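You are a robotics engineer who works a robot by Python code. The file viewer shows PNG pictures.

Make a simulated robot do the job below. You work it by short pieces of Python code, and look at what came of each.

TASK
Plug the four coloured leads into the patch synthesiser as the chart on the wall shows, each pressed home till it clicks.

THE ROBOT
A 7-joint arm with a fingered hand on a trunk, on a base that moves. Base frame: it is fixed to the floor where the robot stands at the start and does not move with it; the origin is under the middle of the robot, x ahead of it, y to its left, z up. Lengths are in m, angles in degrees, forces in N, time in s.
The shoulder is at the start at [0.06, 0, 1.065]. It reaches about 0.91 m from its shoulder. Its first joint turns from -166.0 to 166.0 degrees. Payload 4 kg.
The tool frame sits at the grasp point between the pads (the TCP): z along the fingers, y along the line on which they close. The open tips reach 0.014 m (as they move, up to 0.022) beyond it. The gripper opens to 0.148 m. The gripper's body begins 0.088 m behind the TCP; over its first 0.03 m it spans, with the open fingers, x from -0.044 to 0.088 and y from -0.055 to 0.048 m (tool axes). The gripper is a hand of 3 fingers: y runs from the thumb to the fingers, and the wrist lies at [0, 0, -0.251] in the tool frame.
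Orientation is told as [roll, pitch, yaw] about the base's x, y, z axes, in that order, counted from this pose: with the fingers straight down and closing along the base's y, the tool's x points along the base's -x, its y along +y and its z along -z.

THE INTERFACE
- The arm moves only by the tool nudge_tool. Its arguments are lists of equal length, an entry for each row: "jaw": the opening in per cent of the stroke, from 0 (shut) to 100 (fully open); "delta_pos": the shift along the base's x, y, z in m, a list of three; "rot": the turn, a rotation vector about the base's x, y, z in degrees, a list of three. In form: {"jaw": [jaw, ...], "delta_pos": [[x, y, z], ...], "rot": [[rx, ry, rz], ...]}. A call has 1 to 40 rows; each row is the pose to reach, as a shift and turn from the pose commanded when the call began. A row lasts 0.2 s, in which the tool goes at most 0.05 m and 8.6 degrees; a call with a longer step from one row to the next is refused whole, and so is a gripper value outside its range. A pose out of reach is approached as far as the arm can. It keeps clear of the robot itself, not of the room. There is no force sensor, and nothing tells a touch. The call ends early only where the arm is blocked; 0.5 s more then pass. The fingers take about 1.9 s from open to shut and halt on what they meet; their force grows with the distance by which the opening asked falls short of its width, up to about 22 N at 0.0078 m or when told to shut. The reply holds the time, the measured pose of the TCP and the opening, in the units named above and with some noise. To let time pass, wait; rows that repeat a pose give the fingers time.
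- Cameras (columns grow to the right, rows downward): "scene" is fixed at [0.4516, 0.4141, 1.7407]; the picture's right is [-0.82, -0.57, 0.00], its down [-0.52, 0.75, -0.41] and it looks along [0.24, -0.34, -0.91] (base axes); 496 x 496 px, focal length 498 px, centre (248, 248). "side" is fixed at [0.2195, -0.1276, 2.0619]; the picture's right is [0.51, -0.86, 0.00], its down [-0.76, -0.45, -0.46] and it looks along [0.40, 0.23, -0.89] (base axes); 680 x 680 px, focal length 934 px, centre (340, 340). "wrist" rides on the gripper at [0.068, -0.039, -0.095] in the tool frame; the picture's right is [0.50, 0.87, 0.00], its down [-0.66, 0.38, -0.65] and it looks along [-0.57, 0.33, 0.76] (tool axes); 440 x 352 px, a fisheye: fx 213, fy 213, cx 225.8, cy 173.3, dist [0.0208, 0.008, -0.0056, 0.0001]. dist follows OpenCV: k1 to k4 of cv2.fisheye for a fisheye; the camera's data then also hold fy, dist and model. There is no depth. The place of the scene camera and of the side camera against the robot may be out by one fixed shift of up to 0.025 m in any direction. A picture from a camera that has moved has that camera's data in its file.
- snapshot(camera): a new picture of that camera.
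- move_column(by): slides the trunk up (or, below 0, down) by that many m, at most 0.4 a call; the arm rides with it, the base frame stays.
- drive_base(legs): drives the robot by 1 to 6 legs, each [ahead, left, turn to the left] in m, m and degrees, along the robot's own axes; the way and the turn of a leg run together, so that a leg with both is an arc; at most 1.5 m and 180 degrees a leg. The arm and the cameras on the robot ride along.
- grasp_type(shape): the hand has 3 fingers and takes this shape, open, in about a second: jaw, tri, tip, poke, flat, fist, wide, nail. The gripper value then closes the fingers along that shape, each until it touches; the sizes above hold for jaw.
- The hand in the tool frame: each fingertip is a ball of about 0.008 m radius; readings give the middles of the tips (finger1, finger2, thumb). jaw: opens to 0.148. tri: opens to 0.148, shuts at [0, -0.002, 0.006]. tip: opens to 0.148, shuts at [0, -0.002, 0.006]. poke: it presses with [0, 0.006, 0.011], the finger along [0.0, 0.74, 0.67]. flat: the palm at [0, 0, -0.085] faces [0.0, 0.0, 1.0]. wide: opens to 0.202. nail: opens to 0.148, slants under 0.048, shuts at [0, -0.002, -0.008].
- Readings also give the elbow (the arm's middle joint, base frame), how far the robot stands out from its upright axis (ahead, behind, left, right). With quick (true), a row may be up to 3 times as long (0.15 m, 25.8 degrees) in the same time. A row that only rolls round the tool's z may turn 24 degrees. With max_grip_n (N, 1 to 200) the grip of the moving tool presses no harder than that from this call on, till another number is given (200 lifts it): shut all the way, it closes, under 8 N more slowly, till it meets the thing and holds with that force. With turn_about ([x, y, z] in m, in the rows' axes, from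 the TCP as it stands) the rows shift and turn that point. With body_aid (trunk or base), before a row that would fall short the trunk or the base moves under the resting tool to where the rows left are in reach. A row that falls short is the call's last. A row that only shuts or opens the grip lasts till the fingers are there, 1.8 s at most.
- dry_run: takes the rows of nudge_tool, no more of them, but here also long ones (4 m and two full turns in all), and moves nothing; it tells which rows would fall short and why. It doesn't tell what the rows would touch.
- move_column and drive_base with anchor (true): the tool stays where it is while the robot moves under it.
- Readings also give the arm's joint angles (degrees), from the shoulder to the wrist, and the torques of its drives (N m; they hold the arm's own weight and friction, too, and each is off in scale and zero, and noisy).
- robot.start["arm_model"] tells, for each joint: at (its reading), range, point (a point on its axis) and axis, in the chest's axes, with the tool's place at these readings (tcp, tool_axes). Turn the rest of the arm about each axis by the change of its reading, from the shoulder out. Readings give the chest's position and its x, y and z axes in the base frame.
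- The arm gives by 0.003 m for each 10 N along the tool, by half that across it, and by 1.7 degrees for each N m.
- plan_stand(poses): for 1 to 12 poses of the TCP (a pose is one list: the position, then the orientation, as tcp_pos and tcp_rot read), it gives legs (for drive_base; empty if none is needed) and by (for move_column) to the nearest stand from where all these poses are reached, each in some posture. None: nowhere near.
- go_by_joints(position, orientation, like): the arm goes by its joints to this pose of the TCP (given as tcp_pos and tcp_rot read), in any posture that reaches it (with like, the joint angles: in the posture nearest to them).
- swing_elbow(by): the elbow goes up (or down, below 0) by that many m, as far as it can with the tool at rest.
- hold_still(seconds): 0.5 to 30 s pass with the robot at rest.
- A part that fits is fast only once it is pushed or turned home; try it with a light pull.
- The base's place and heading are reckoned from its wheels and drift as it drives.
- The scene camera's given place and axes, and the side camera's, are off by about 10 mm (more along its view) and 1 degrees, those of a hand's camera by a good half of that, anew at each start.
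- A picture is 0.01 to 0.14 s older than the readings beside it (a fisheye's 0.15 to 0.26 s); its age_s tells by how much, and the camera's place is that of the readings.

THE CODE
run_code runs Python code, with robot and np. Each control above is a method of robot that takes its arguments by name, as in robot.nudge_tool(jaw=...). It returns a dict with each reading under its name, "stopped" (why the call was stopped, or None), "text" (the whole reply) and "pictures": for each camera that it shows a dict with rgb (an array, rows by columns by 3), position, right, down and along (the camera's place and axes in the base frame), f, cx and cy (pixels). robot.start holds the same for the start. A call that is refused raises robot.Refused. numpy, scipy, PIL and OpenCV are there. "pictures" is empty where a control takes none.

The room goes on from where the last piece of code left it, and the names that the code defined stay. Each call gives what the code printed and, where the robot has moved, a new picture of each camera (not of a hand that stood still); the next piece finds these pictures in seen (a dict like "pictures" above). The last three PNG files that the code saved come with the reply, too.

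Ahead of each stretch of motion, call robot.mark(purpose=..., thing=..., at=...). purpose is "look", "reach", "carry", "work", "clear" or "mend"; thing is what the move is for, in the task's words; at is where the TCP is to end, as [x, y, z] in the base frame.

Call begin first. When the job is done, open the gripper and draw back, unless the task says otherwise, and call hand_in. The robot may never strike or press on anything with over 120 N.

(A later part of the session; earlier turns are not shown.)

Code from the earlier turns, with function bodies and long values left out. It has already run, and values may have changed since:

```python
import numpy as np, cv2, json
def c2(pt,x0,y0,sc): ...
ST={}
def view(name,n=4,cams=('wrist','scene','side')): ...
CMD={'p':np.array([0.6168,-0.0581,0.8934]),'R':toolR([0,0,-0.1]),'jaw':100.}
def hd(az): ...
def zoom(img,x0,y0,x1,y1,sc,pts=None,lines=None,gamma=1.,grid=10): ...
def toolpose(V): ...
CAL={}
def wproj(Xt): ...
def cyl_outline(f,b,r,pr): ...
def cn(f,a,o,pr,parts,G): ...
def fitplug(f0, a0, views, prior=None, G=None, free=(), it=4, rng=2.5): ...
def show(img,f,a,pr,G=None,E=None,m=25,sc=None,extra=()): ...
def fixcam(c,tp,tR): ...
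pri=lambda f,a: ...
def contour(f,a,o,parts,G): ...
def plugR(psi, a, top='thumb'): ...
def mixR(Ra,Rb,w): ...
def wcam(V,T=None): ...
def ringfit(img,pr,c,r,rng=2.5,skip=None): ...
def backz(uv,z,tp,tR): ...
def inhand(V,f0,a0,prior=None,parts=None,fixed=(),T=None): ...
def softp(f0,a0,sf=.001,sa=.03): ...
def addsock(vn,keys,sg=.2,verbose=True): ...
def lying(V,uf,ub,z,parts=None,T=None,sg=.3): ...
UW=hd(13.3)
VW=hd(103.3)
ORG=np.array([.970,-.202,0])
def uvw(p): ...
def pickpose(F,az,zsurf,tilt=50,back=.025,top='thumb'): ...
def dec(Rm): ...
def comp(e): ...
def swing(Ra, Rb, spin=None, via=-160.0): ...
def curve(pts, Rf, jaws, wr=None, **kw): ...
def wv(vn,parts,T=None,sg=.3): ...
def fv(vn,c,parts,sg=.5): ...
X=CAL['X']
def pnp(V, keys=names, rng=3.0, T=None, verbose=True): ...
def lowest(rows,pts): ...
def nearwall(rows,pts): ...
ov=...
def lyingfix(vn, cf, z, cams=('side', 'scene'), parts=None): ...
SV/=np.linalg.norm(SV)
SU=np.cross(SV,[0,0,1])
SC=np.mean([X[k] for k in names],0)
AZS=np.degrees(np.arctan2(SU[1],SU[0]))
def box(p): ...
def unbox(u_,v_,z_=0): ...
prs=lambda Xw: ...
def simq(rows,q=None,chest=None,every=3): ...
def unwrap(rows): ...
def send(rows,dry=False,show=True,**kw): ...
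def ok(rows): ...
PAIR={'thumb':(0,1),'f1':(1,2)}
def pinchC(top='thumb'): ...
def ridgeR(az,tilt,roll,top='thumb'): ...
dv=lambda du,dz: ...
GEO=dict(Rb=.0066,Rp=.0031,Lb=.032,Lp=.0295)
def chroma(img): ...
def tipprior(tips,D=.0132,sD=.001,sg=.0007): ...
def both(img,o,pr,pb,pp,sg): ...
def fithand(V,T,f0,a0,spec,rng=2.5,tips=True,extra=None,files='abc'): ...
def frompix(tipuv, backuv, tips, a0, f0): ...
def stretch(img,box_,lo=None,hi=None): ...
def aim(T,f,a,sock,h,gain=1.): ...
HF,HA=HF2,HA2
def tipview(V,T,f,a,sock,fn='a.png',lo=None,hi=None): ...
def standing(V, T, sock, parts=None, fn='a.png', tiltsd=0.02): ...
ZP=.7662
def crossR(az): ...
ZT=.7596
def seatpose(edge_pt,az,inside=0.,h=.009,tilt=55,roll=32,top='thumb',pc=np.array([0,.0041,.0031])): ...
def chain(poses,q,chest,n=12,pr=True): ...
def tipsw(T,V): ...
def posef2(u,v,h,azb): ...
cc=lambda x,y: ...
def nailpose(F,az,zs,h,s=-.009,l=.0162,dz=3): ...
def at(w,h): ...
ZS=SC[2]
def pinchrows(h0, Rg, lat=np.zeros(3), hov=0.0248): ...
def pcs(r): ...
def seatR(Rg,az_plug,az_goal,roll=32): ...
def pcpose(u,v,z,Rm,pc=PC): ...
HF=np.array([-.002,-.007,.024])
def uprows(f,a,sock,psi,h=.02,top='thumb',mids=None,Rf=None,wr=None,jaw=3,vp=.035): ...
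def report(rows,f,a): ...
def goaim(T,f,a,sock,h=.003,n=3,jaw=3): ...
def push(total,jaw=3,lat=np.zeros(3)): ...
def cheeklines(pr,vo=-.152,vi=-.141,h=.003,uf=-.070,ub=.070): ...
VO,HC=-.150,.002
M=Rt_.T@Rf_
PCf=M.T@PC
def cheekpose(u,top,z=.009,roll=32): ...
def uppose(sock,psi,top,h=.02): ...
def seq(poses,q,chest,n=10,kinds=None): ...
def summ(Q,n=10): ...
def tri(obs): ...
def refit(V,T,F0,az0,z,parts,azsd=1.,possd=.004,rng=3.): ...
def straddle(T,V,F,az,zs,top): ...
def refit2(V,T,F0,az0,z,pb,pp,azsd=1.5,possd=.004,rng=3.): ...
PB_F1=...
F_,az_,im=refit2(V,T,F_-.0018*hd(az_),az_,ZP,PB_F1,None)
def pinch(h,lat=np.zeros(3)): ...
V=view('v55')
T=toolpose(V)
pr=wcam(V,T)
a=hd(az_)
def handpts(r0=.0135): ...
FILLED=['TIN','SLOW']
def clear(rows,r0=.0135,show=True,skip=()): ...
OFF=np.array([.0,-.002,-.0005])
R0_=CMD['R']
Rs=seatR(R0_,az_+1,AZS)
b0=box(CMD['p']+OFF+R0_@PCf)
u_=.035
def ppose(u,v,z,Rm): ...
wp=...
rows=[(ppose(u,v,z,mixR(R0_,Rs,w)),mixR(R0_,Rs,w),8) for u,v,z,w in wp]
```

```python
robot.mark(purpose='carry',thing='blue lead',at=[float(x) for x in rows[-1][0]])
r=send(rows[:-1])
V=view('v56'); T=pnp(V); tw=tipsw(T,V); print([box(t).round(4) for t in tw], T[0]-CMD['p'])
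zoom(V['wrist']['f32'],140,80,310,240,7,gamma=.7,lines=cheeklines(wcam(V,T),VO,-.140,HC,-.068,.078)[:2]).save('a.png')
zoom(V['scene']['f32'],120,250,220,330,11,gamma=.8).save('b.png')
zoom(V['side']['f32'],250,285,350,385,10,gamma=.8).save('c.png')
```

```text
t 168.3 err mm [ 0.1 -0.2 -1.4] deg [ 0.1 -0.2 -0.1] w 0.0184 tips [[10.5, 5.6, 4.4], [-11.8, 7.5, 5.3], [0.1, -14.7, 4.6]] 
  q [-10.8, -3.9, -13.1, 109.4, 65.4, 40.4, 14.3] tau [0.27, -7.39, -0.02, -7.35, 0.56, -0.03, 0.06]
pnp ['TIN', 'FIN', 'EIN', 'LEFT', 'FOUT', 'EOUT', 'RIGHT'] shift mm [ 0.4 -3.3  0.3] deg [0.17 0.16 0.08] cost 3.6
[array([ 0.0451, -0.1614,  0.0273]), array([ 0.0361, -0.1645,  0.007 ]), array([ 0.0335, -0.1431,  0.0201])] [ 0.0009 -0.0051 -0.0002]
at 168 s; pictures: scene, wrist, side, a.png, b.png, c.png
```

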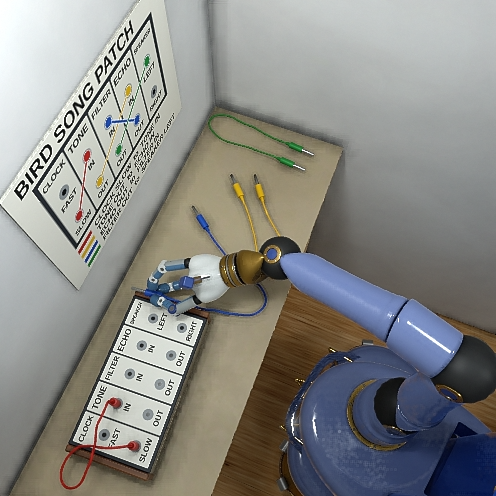

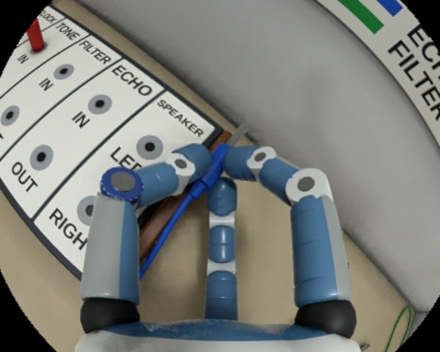

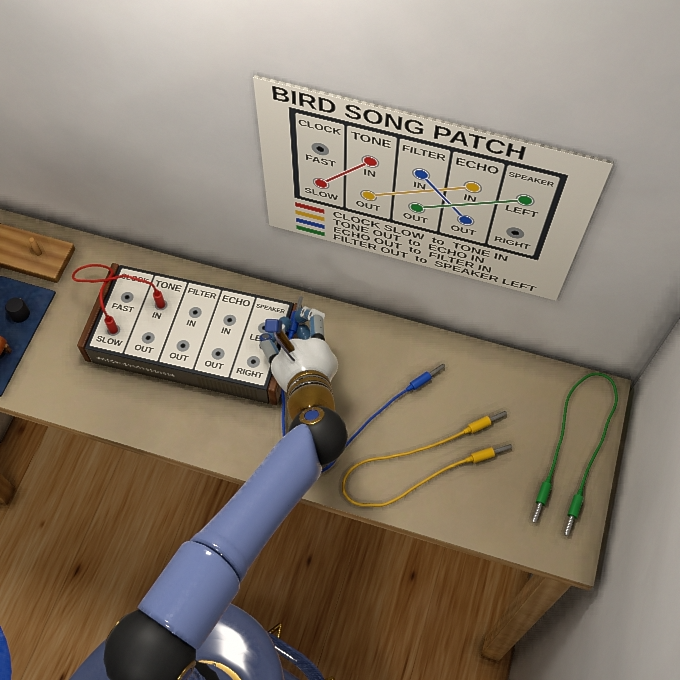

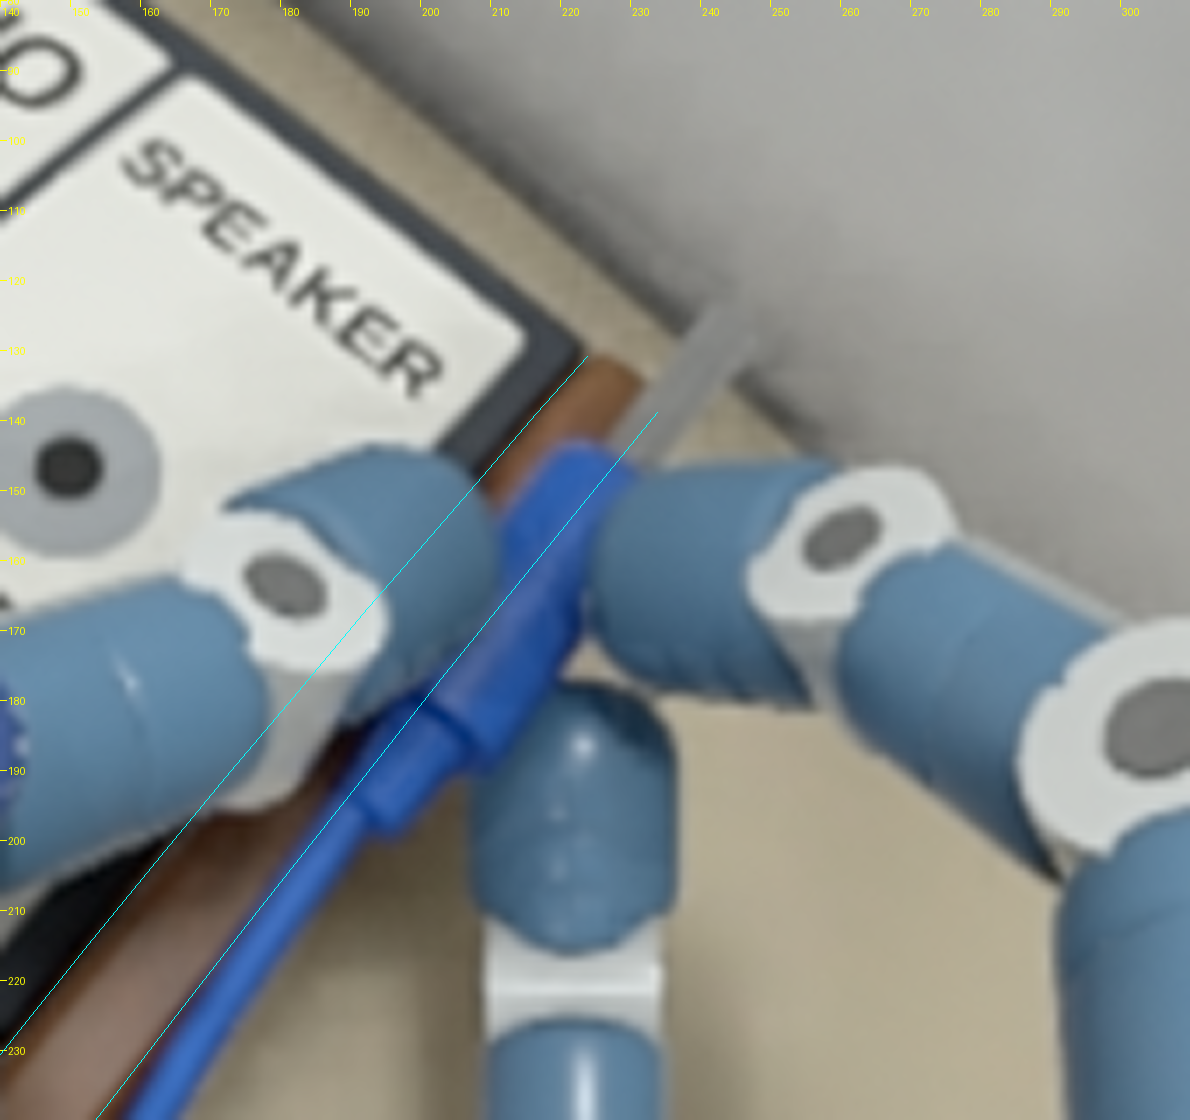

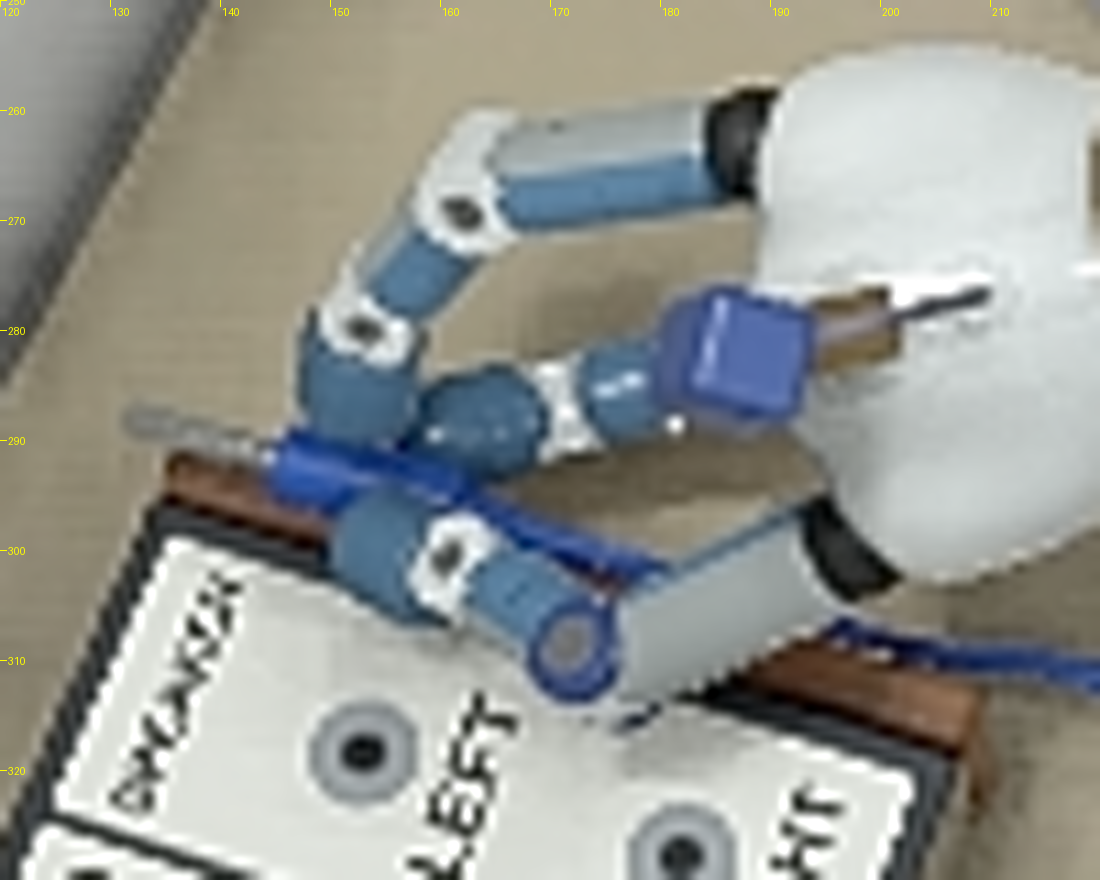

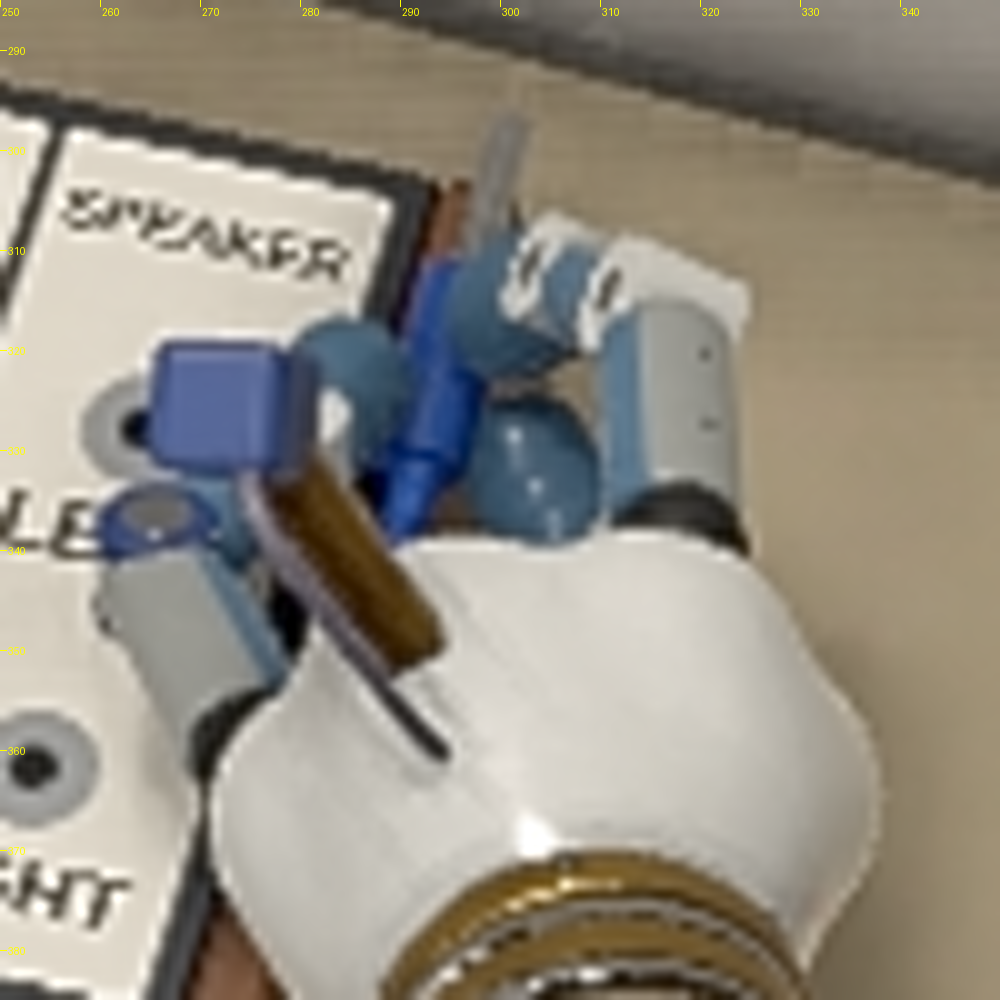

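```python
def seat(T,V,top,inw,edge,hz,jaw=8):
    # edge: box coordinate of the edge along the inward direction inw (SU or SV); hz: height of its top over the panel
    tw=tipsw(T,V); i,j=PAIR[top]; m=(tw[i]+tw[j])/2; x=(m-SC)@inw-edge; z=m[2]-ZS-hz; p0=CMD['p'].copy(); Rm=CMD['R']
    print('pinch middle now',round(x,4),round(z,4))
    P_=lambda xx,zz:(p0+(xx-x)*inw+[0,0,zz-z],Rm,jaw)
    send([P_(x+.8*(-.0005-x),z+.4*(.0095-z)),P_(-.0005,.0095)])
    return send([P_(.0003,.0068),P_(.0012,.004),P_(.002,.0014)],max_grip_n=4)
r=seat(T,V,'f1',SV,VO,HC)
V=view('v57'); T=pnp(V); tw=tipsw(T,V); print([box(t).round(4) for t in tw], T[0]-CMD['p'])
zoom(V['wrist']['f32'],140,80,310,240,7,gamma=.7,lines=cheeklines(wcam(V,T),VO,-.140,HC,-.068,.078)[:2]).save('a.png')
zoom(V['scene']['f32'],120,250,220,330,11,gamma=.8).save('b.png')
```

```text
pinch middle now -0.0038 0.0116
t 168.9 err mm [ 0.4 -1.   0.3] deg [ 0.  -0.2 -0. ] w 0.0186 tips [[10.5, 5.6, 4.4], [-10.2, 7.4, 4.1], [0.1, -14.7, 4.6]] 
  q [-11.0, -4.1, -12.9, 109.9, 65.6, 39.9, 14.1] tau [-0.34, -7.4, 0.47, -6.13, 0.49, -0.04, 0.04]
t 169.8 err mm [ 1.2 -2.3  2.5] deg [ 0.  -0.3 -0.3] w 0.017 tips [[12.5, 6.7, 3.7], [-10.2, 7.4, 4.1], [0.1, -14.7, 4.6]] 
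  q [-11.2, -4.0, -12.8, 111.1, 67.1, 39.0, 12.3] tau [-1.02, -5.31, 1.45, -4.09, 0.08, 0.46, 0.04]
pnp ['TIN', 'FIN', 'EIN', 'LEFT', 'EOUT', 'RIGHT'] shift mm [ 0.6 -3.  -1.2] deg [0.14 0.09 0.06] cost 4.7
[array([ 0.0457, -0.1575,  0.0202]), array([ 0.0358, -0.1597, -0.0001]), array([ 0.0334, -0.1381,  0.011 ])] [ 0.001  -0.0059  0.0008]
at 170 s; pictures: scene, wrist, side, a.png, b.png
```

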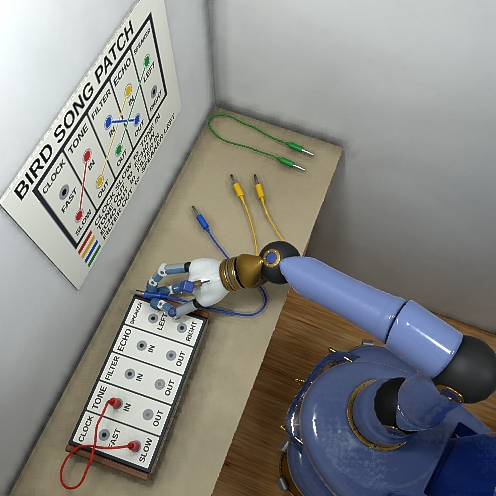

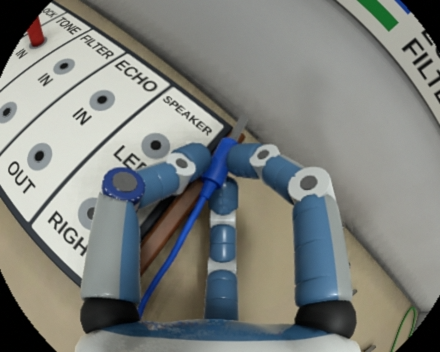

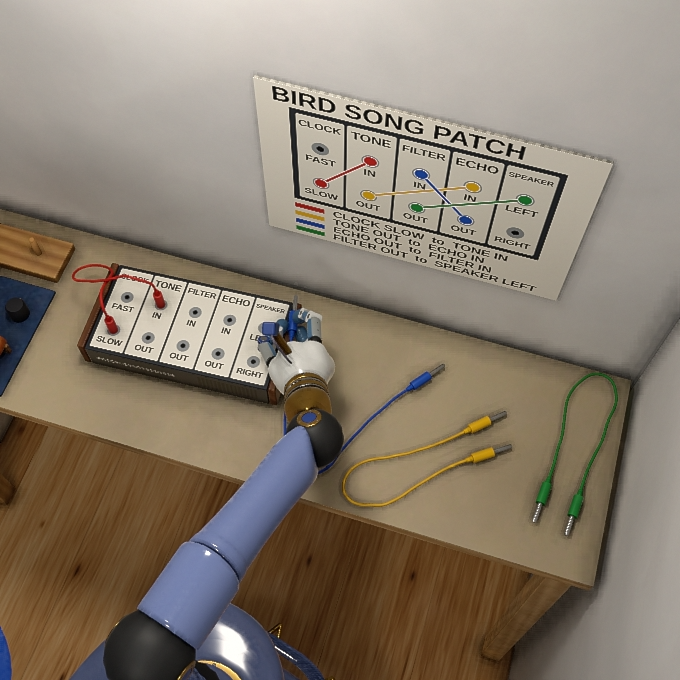

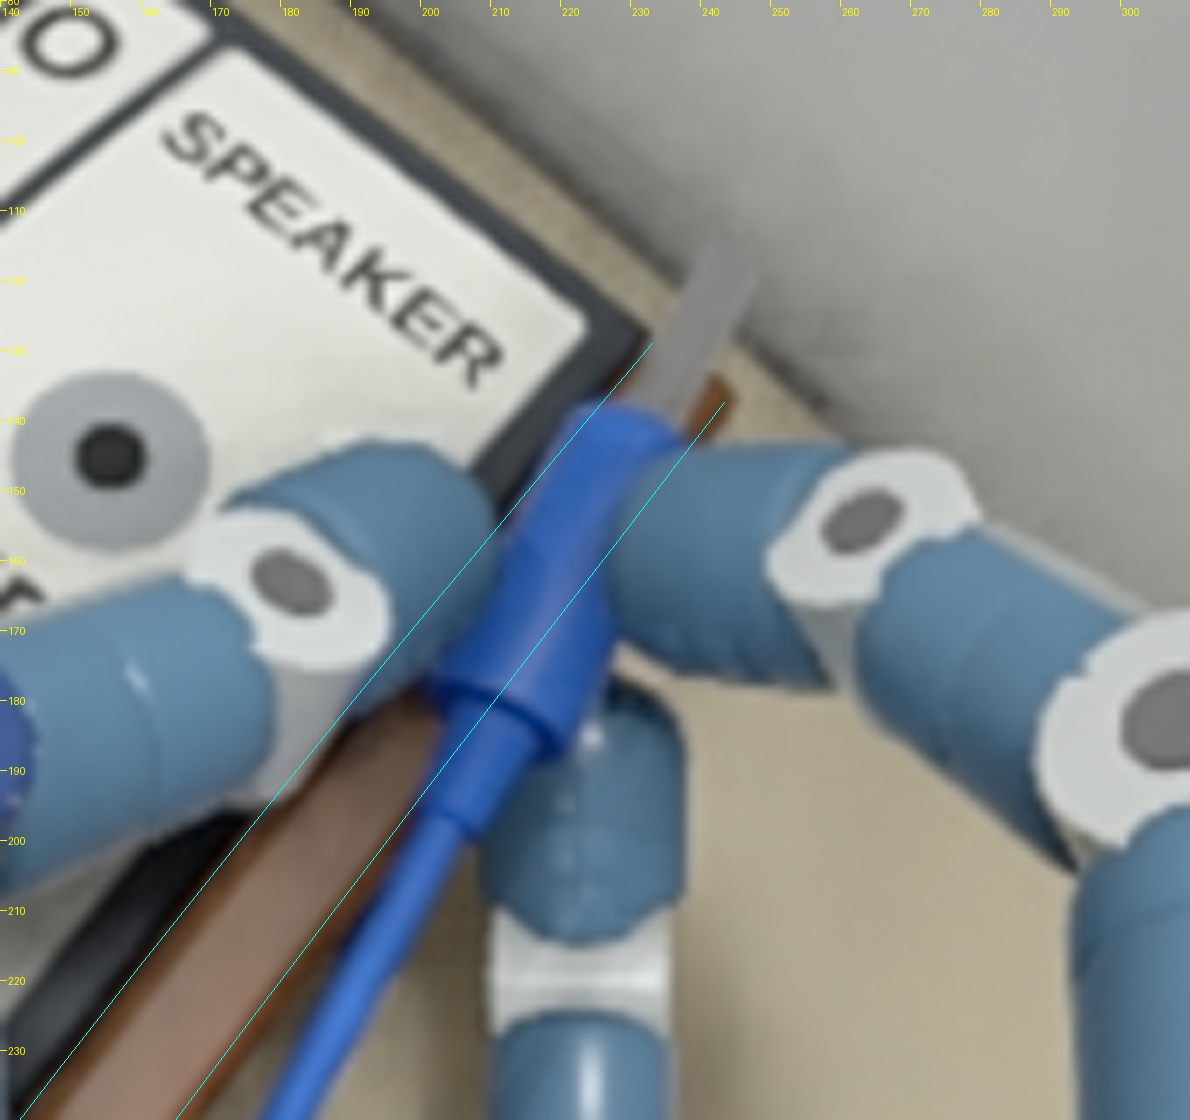

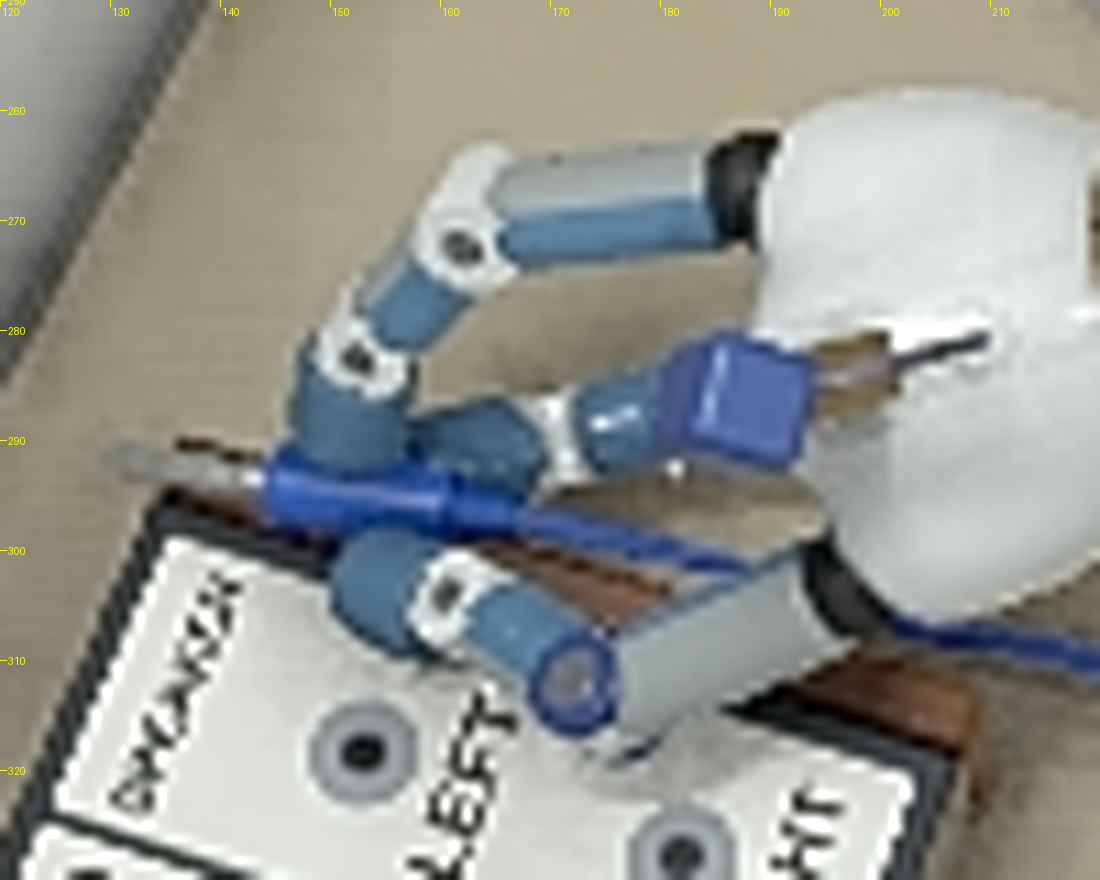

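```python
def enclosure(f,a,tips):
    w=np.array(tips)-f; w=w-np.outer(w@a,a); e1=w[0]/np.linalg.norm(w[0]); e2=np.cross(a,e1)
    an=np.sort(np.degrees(np.arctan2(w@e2,w@e1))%360); g=np.diff(np.r_[an,an[0]+360]); print('gaps between the tips, round the barrel',g.round(0)); return g.max()
cc=lambda x,y:c2((x,y),140,80,7)
f,a=frompix(cc(732,250),cc(497,730),V['r']['fingertips'],M.T@HA,M.T@HF); print(f,a,np.degrees(np.arccos(a[2])))
spec={'wrist':([('side','Rb',1,-.031,-.022,3),('side','Rb',-1,-.008,-.002,3),('side','Rb',-1,-.032,-.030,1),('front',[-45,-30,-15,0,15,30,45]),('back',[-110,-125,110,125])],[('side','Rp',1,.006,.012,3),('side','Rp',-1,.006,.014,3)]),
      'scene':([('side','Rb',1,-.008,-.002,3),('side','Rb',-1,-.008,-.002,3),('front',[-50,50])],[('side','Rp',1,.010,.022,3),('side','Rp',-1,.010,.022,3)])}
f,a=fithand(V,T,f,a,spec,rng=2.5,tips=False); enclosure(f,a,V['r']['fingertips'])
print(box(T[0]+T[1]@f),box(T[0]+T[1]@(f-.032*a)))
```

```text
[0.0106 0.0016 0.0241] [0.4687 0.158  0.8691] 29.64210104134237
f [0.0128 0.0011 0.0242] a [0.7221 0.0781 0.6873] theta 46.6 tip [0.0341 0.0034 0.0445] cost 20.8 tip dist [0.0161 0.0087 0.015 ] axial [-0.0139 -0.0299 -0.0239]
gaps between the tips, round the barrel [193.  93.  74.]
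[ 0.0607 -0.1451  0.0117] [ 0.0312 -0.1521  0.0015]
at 170 s; pictures: a.png, b.png
```

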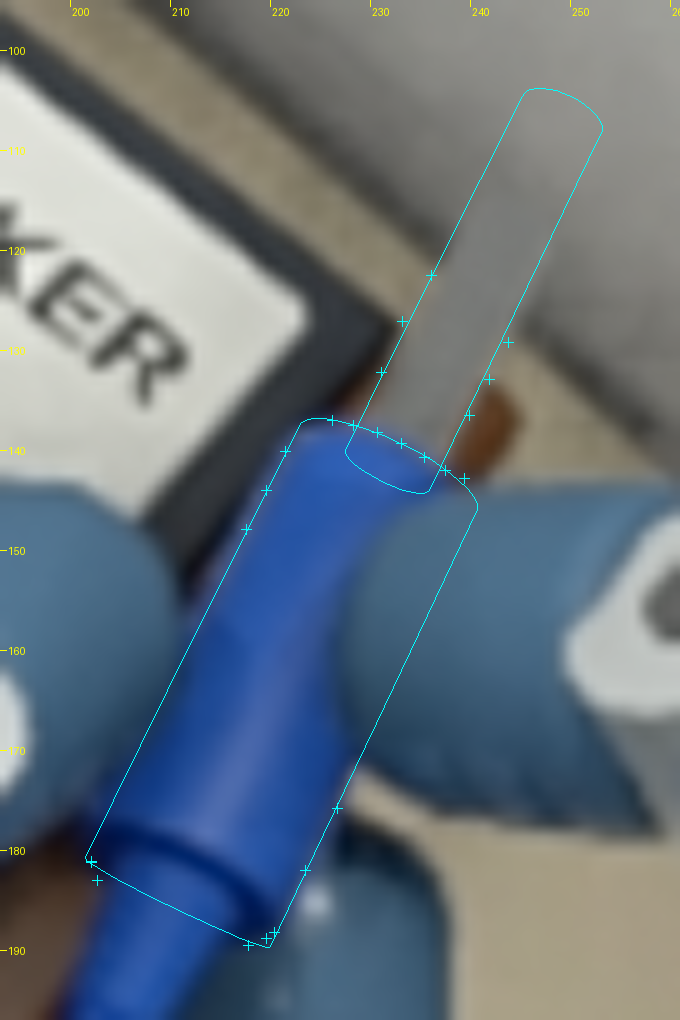

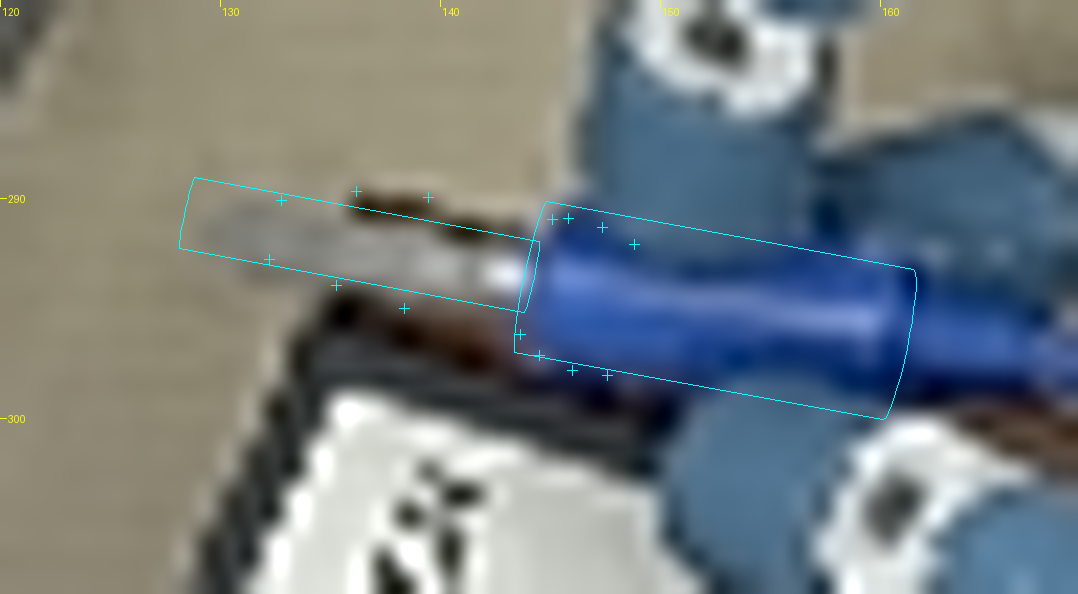

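```python
f,a=frompix(cc(732,250),cc(497,730),V['r']['fingertips'],M.T@HA,M.T@HF)
spec={'wrist':([('side','Rb',1,-.031,-.022,3),('side','Rb',-1,-.008,-.002,3),('side','Rb',-1,-.032,-.030,1),('front',[-45,-30,-15,0,15,30,45]),('back',[-110,-125,110,125])],[('side','Rp',1,.006,.012,3),('side','Rp',-1,.006,.014,3)])}
t0=wproj(f+.0295*a)[0]
f,a=fithand(V,T,f,a,spec,rng=2.5,extra=lambda f_,a_:(wproj(f_+.0295*a_)[0]-t0)/1.5); enclosure(f,a,V['r']['fingertips'])
print(box(T[0]+T[1]@f),box(T[0]+T[1]@(f-.032*a)))
zoom(stretch(V['wrist']['f32'],(225,100,265,135),lo=90,hi=170),215,95,275,150,14,grid=5,lines=[cyl_outline(f+.0295*a,f,.0031,wproj)]).save('b.png')
```

```text
f [0.0105 0.0016 0.0249] a [0.469  0.1732 0.8661] theta 30.0 tip [0.0244 0.0067 0.0505] cost 17.2 tip dist [0.0143 0.0135 0.0121] axial [-0.0166 -0.0267 -0.0253]
gaps between the tips, round the barrel [144. 122.  94.]
[ 0.0605 -0.1455  0.0093] [ 0.0289 -0.1511  0.0092]
at 170 s; pictures: a.png, b.png
```

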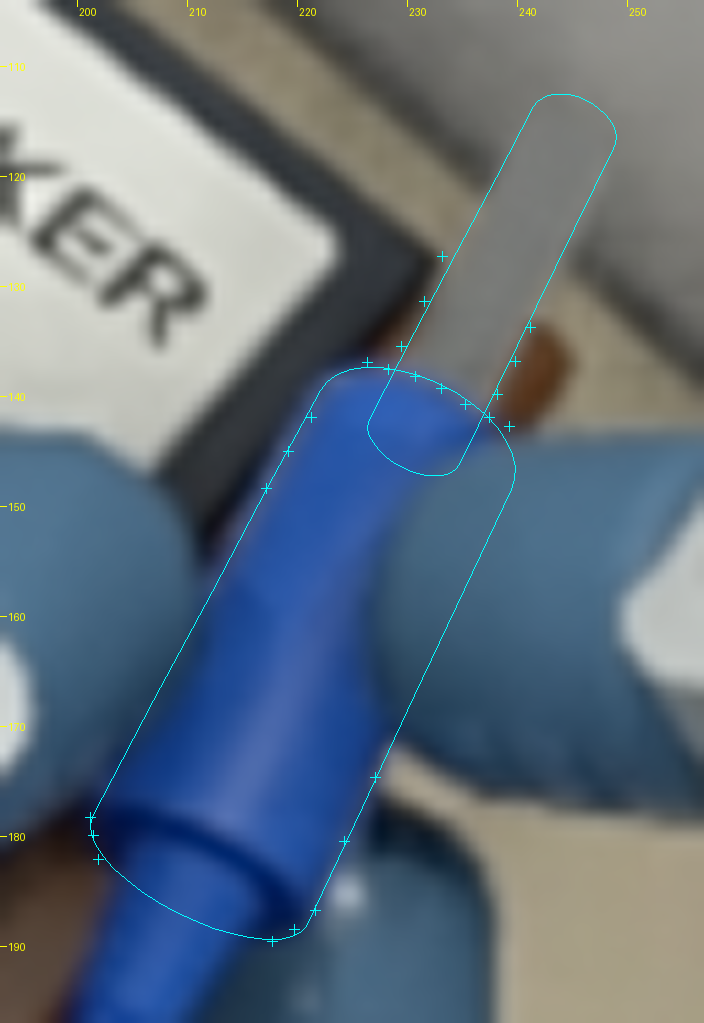

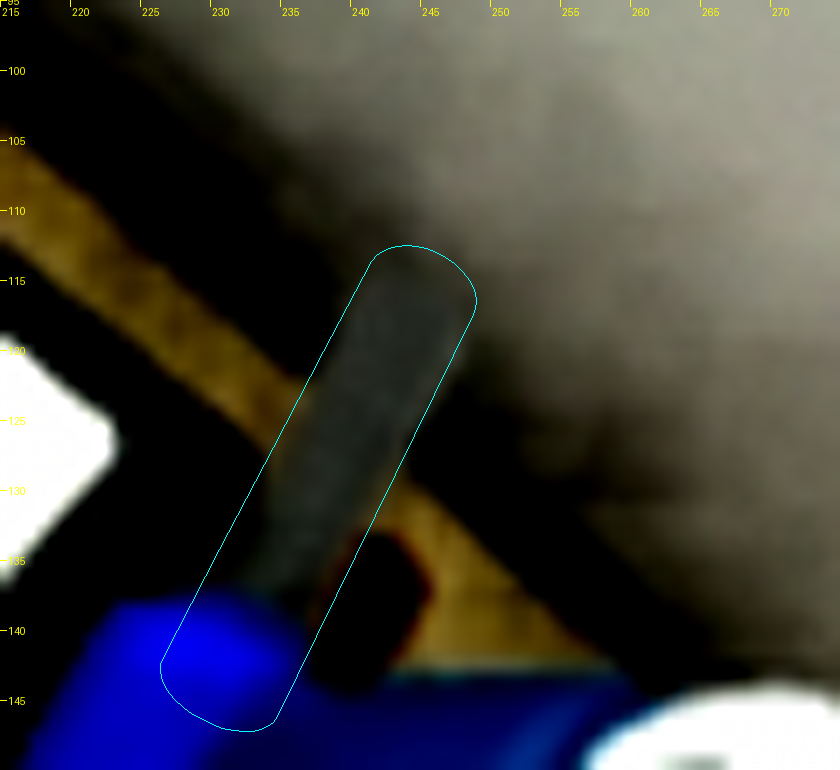

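```python
ch_=np.array(ST['r']['chest position'])
for u,v,azb in [(.03,-.35,-60),(.03,-.34,-85),(-.05,-.38,-95),(-.05,-.38,-110)]:
    Pk=pickpose(unbox(u,v,ZP-ZS),AZS+azb,ZT,55,.022,'f1'); Q,w=seq([(CMD['p'],CMD['R']),Pk],np.array(ST['r']['joint angles']),ch_,n=20); print(u,v,azb,Q[-1].round(0),round(w,2))
OFF=np.array([.0008,-.004,0.])
def tipline(rows,f,a):
    tip=f+GEO['Lp']*a; print(' '.join('%d:%s'%(i+1,(box(p+OFF+Rm@tip)*1000).round(0).astype(int).tolist()) for i,(p,Rm,_) in enumerate(rows) if i%2==0 or i==len(rows)-1))
def lift(inw,jaw=3):
    p0=CMD['p'].copy(); Rm=CMD['R']
    return [(p0+x*inw+[0,0,z],Rm,jaw) for x,z in [(-.0002,.0006),(-.0008,.0034),(-.002,.0094),(-.003,.018)]]
L=lift(SV); sav=dict(CMD); CMD.update(p=L[-1][0],jaw=3.)
a_s=a+.25*(np.array([0,0,1.])-a); a_s/=np.linalg.norm(a_s)
rows,Ri=uprows(f,a,'EOUT',-168,h=.02,top='f1',mids=[unbox(.015,-.145,.055),unbox(-.015,-.115,.085)],Rf=lambda Ri:swing(CMD['R'],Ri,spin=175,via=-160),wr=[.15,.6,.97,1])
CMD.update(sav)
print(len(rows)); tipline(rows,f,a); clear(rows); simq(L+rows); print([dec(x[1]).round(0) for x in rows[::4]]); print(ok(L+rows))
```

```text
0.03 -0.35 -60 [  8.   9.  23. 100. -63.  55. 148.] 0.0
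0.03 -0.34 -85 [ -3.  26.  22.  77. -64.  86. 161.] 0.0
-0.05 -0.38 -95 [ 19.  21.  43.  88. -68.  93. 169.] 0.0
-0.05 -0.38 -110 [  6.  30.  29.  72. -65. 105. 172.] 0.0
31
1:[88, -140, 29] 3:[78, -132, 40] 5:[68, -123, 48] 7:[59, -115, 52] 9:[51, -108, 53] 11:[43, -102, 53] 13:[34, -96, 51] 15:[26, -91, 49] 17:[17, -87, 46] 19:[8, -84, 44] 21:[-1, -76, 43] 23:[-10, -66, 42] 25:[-18, -56, 42] 27:[-24, -50, 42] 29:[-28, -50, 42] 31:[-29, -54, 20]
1:synth/f20 12 | 2:synth/f20 16 | 3:synth/f20 23 | 4:synth/f20 29 | 5:synth/f20 35 | 6:synth/th1 39 | 7:synth/th1 39 | 8:synth/th1 40 | 9:synth/th1 41 | 10:synth/th1 42 | 11:synth/th1 43 | 12:synth/th1 44 | 13:synth/th1 46 | 14:synth/th1 48 | 15:synth/th1 50 | 16:synth/th1 52 | 17:synth/th1 55 | 18:synth/th1 58 | 19:synth/th1 62 | 20:synth/th1 65 | 21:synth/th1 70 | 22:synth/th1 75 | 23:synth/th0 78 | 24:synth/f10 79 | 25:synth/f10 79 | 26:synth/f11 80 | 27:synth/f11 80 | 28:synth/f11 80 | 29:synth/f11 80 | 30:synth/f11 69 | 31:synth/f11 58
1 [-11.  -4. -13. 111.  67.  39.  13.] 0.0
4 [-11.  -4. -13. 108.  63.  41.  17.] 0.0
7 [-11.  -7. -11. 106.  54.  41.  13.] 0.0
10 [-12.  -9.  -9. 104.  43.  42.   5.] 0.0
13 [-13.  -9.  -7. 101.  33.  44.  -5.] 0.0
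16 [-14. -10.  -6.  98.  25.  47. -16.] 0.0
19 [-16.  -9.  -5.  94.  18.  51. -28.] 0.0
22 [-18.  -8.  -4.  91.  12.  55. -42.] 0.0
25 [-20.  -7.  -3.  87.   6.  60. -55.] 0.0
28 [-23.  -5.  -0.  83.   1.  66. -68.] 0.0
31 [-25.  -3.   2.  78.  -3.  72. -83.] 0.0
34 [ -26.   -1.    3.   76.   -4.   75. -100.] 0.0
35 [ -26.   -1.    3.   78.   -4.   73. -102.] 0.0
[array([-140.,   62.,   -4.]), array([-143.,   58.,   22.]), array([-145.,   54.,   50.]), array([-148.,   49.,   78.]), array([-151.,   45.,  106.]), array([-153.,   40.,  135.]), array([-156.,   36.,  164.]), array([-159.,   31., -168.])]
every row is in reach
True
at 170 s; pictures: scene, wrist, side
```

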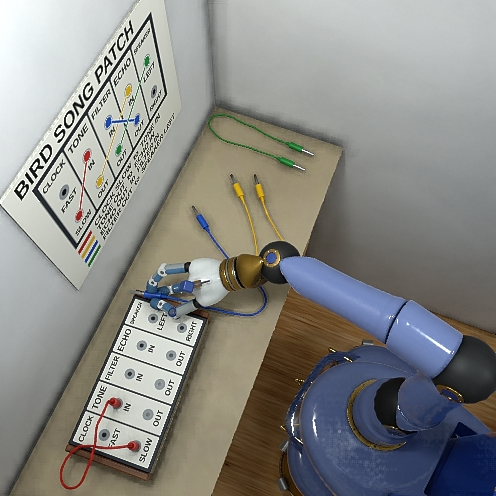

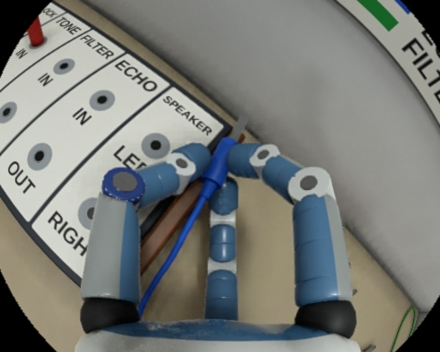

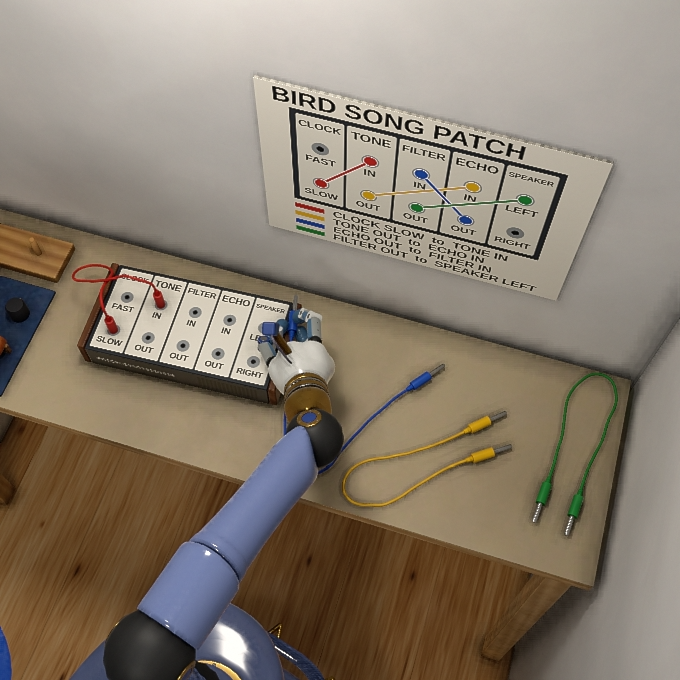

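```python
CMD.update(p=L[-1][0],jaw=3.)
rows,Ri=uprows(f,a,'EOUT',148,h=.016,top='f1',mids=[unbox(.015,-.145,.052),unbox(-.015,-.11,.078)],Rf=lambda Ri:swing(CMD['R'],Ri,spin=130,via=-160),wr=[.15,.6,.97,1])
CMD.update(sav)
print(len(rows)); tipline(rows,f,a); simq(L+rows,every=6)
def radii(r): t=np.array(r['fingertips']); return np.hypot(t[:,0],t[:,1])
if ok(L+rows):
    robot.mark(purpose='carry',thing='blue lead',at=[float(x) for x in rows[-1][0]])
    r=send(L,max_grip_n=12)
    if radii(r).mean()>.0118: r=send(rows)
    V=view('v58'); T=pnp(V)
    ov(V,f,a,box=(160,80,300,220)).save('a.png')
    zoom(V['side']['f32'],130,270,470,490,4,gamma=.8,grid=20).save('b.png')
```

```text
27
1:[88, -140, 29] 3:[78, -135, 39] 5:[68, -128, 46] 7:[60, -121, 48] 9:[53, -115, 48] 11:[45, -109, 46] 13:[37, -103, 43] 15:[29, -98, 40] 17:[18, -92, 37] 19:[7, -82, 36] 21:[-5, -68, 36] 23:[-16, -56, 37] 25:[-25, -52, 38] 27:[-29, -54, 16]
1 [-11.  -4. -13. 111.  67.  39.  13.] 0.0
7 [-11.  -8.  -9. 108.  51.  36.  17.] 0.0
13 [ -7. -12.   5. 103.  13.  37.  19.] 0.0
19 [ -8.  -9.  15.  93. -13.  53.   7.] 0.0
25 [-15.   1.  23.  77. -28.  77. -18.] 0.0
31 [-19.  10.  27.  66. -33.  92. -46.] 0.0
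every row is in reach
t 171.1 err mm [-0.6 -0.7  0.2] deg [-0. -0. -0.] w 0.0176 tips [[10.3, 6.0, 3.7], [-10.3, 6.6, 4.4], [-0.2, -14.5, 5.3]] 
  q [-10.9, -4.4, -12.6, 108.5, 63.7, 40.5, 16.5] tau [0.03, -7.42, 0.0, -6.82, 0.74, -0.25, 0.03]
t 177.0 err mm [-1.3 -2.3 -3. ] deg [0.  0.1 0.1] w 0.0162 tips [[9.5, 6.1, 4.1], [-10.6, 6.4, 4.1], [-0.2, -14.5, 5.3]] 
  q [-19.3, 9.7, 26.8, 67.5, -32.2, 91.4, -46.0] tau [0.5, -10.49, 0.44, -6.23, -0.47, -0.24, 0.06]
pnp ['FAST', 'LEFT', 'SLOW', 'TOUT', 'FOUT', 'EOUT', 'RIGHT'] shift mm [ 1.3 -3.2 -0.2] deg [-0.06 -0.03 -0.13] cost 1.4
at 177 s; pictures: scene, wrist, side, a.png, b.png
```

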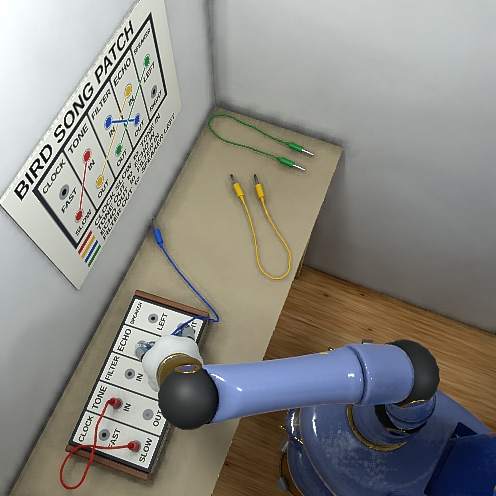

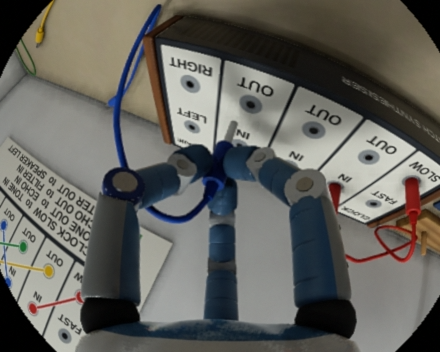

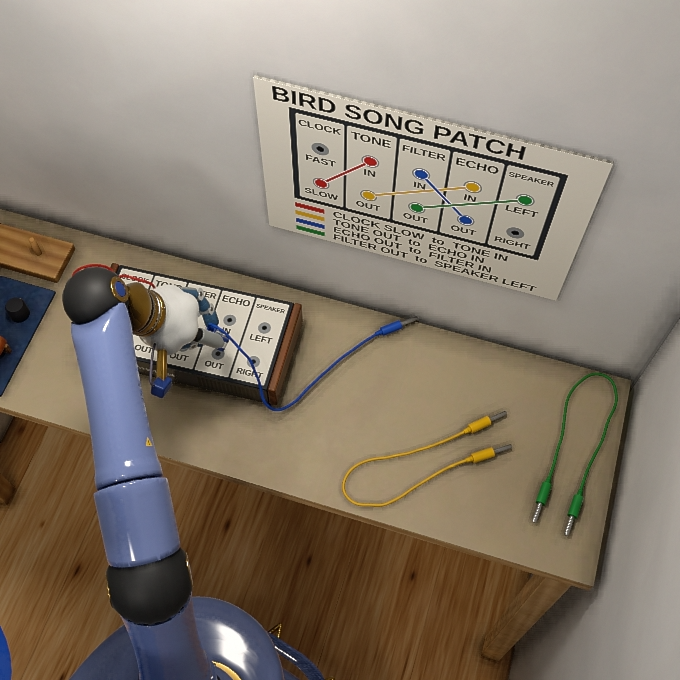

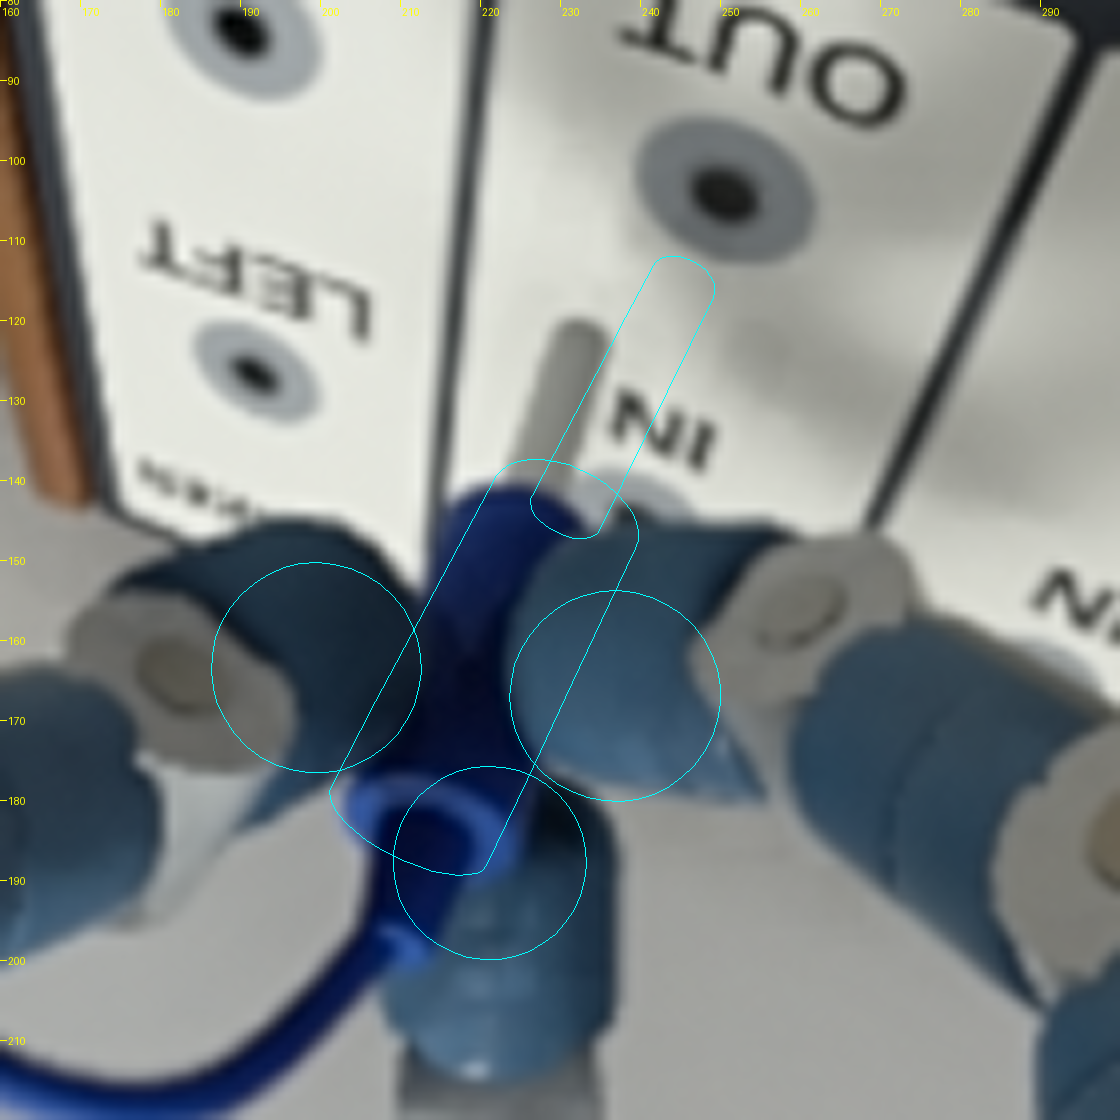

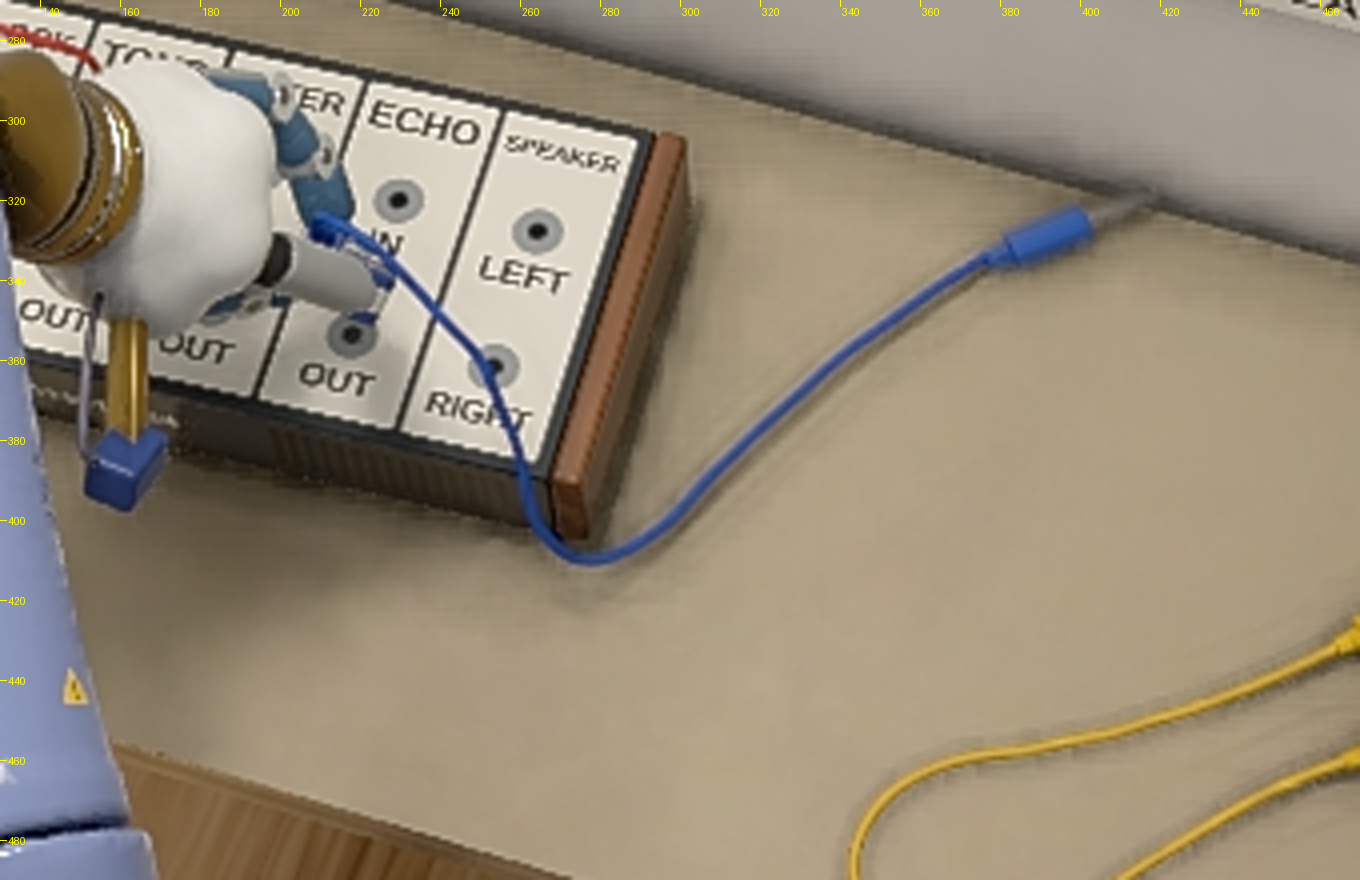

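```python
f,a=frompix(np.array([232.4,121.8]),np.array([213.7,184.]),V['r']['fingertips'],a,f); print(f,a,np.degrees(np.arccos(a[2])))
specf={'wrist':([('side','Rb',1,-.031,-.028,2),('side','Rb',-1,-.007,-.002,3),('side','Rb',-1,-.032,-.030,1),('front',[-45,-30,-15,0,15,30]),('back',[-110,-125,110,125])],[('side','Rp',1,.013,.026,5),('side','Rp',-1,.013,.026,5),('tip',)])}
f,a=fithand(V,T,f,a,specf,rng=2.); enclosure(f,a,V['r']['fingertips'])
tipview(V,T,f,a,'EOUT','b.png')
```

```text
[ 0.0053 -0.      0.0268] [0.2645 0.0837 0.9607] 16.10991949544571
f [0.0048 0.0004 0.0273] a [0.2835 0.0783 0.9558] theta 17.1 tip [0.0132 0.0027 0.0555] cost 13.6 tip dist [0.0133 0.0115 0.0132] axial [-0.0204 -0.0261 -0.0236]
gaps between the tips, round the barrel [141. 117. 102.]
tip vs socket mm [10.  -7.9 15.5] axis [ 0.197 -0.114 -0.974]
at 177 s; pictures: a.png, b.png
```

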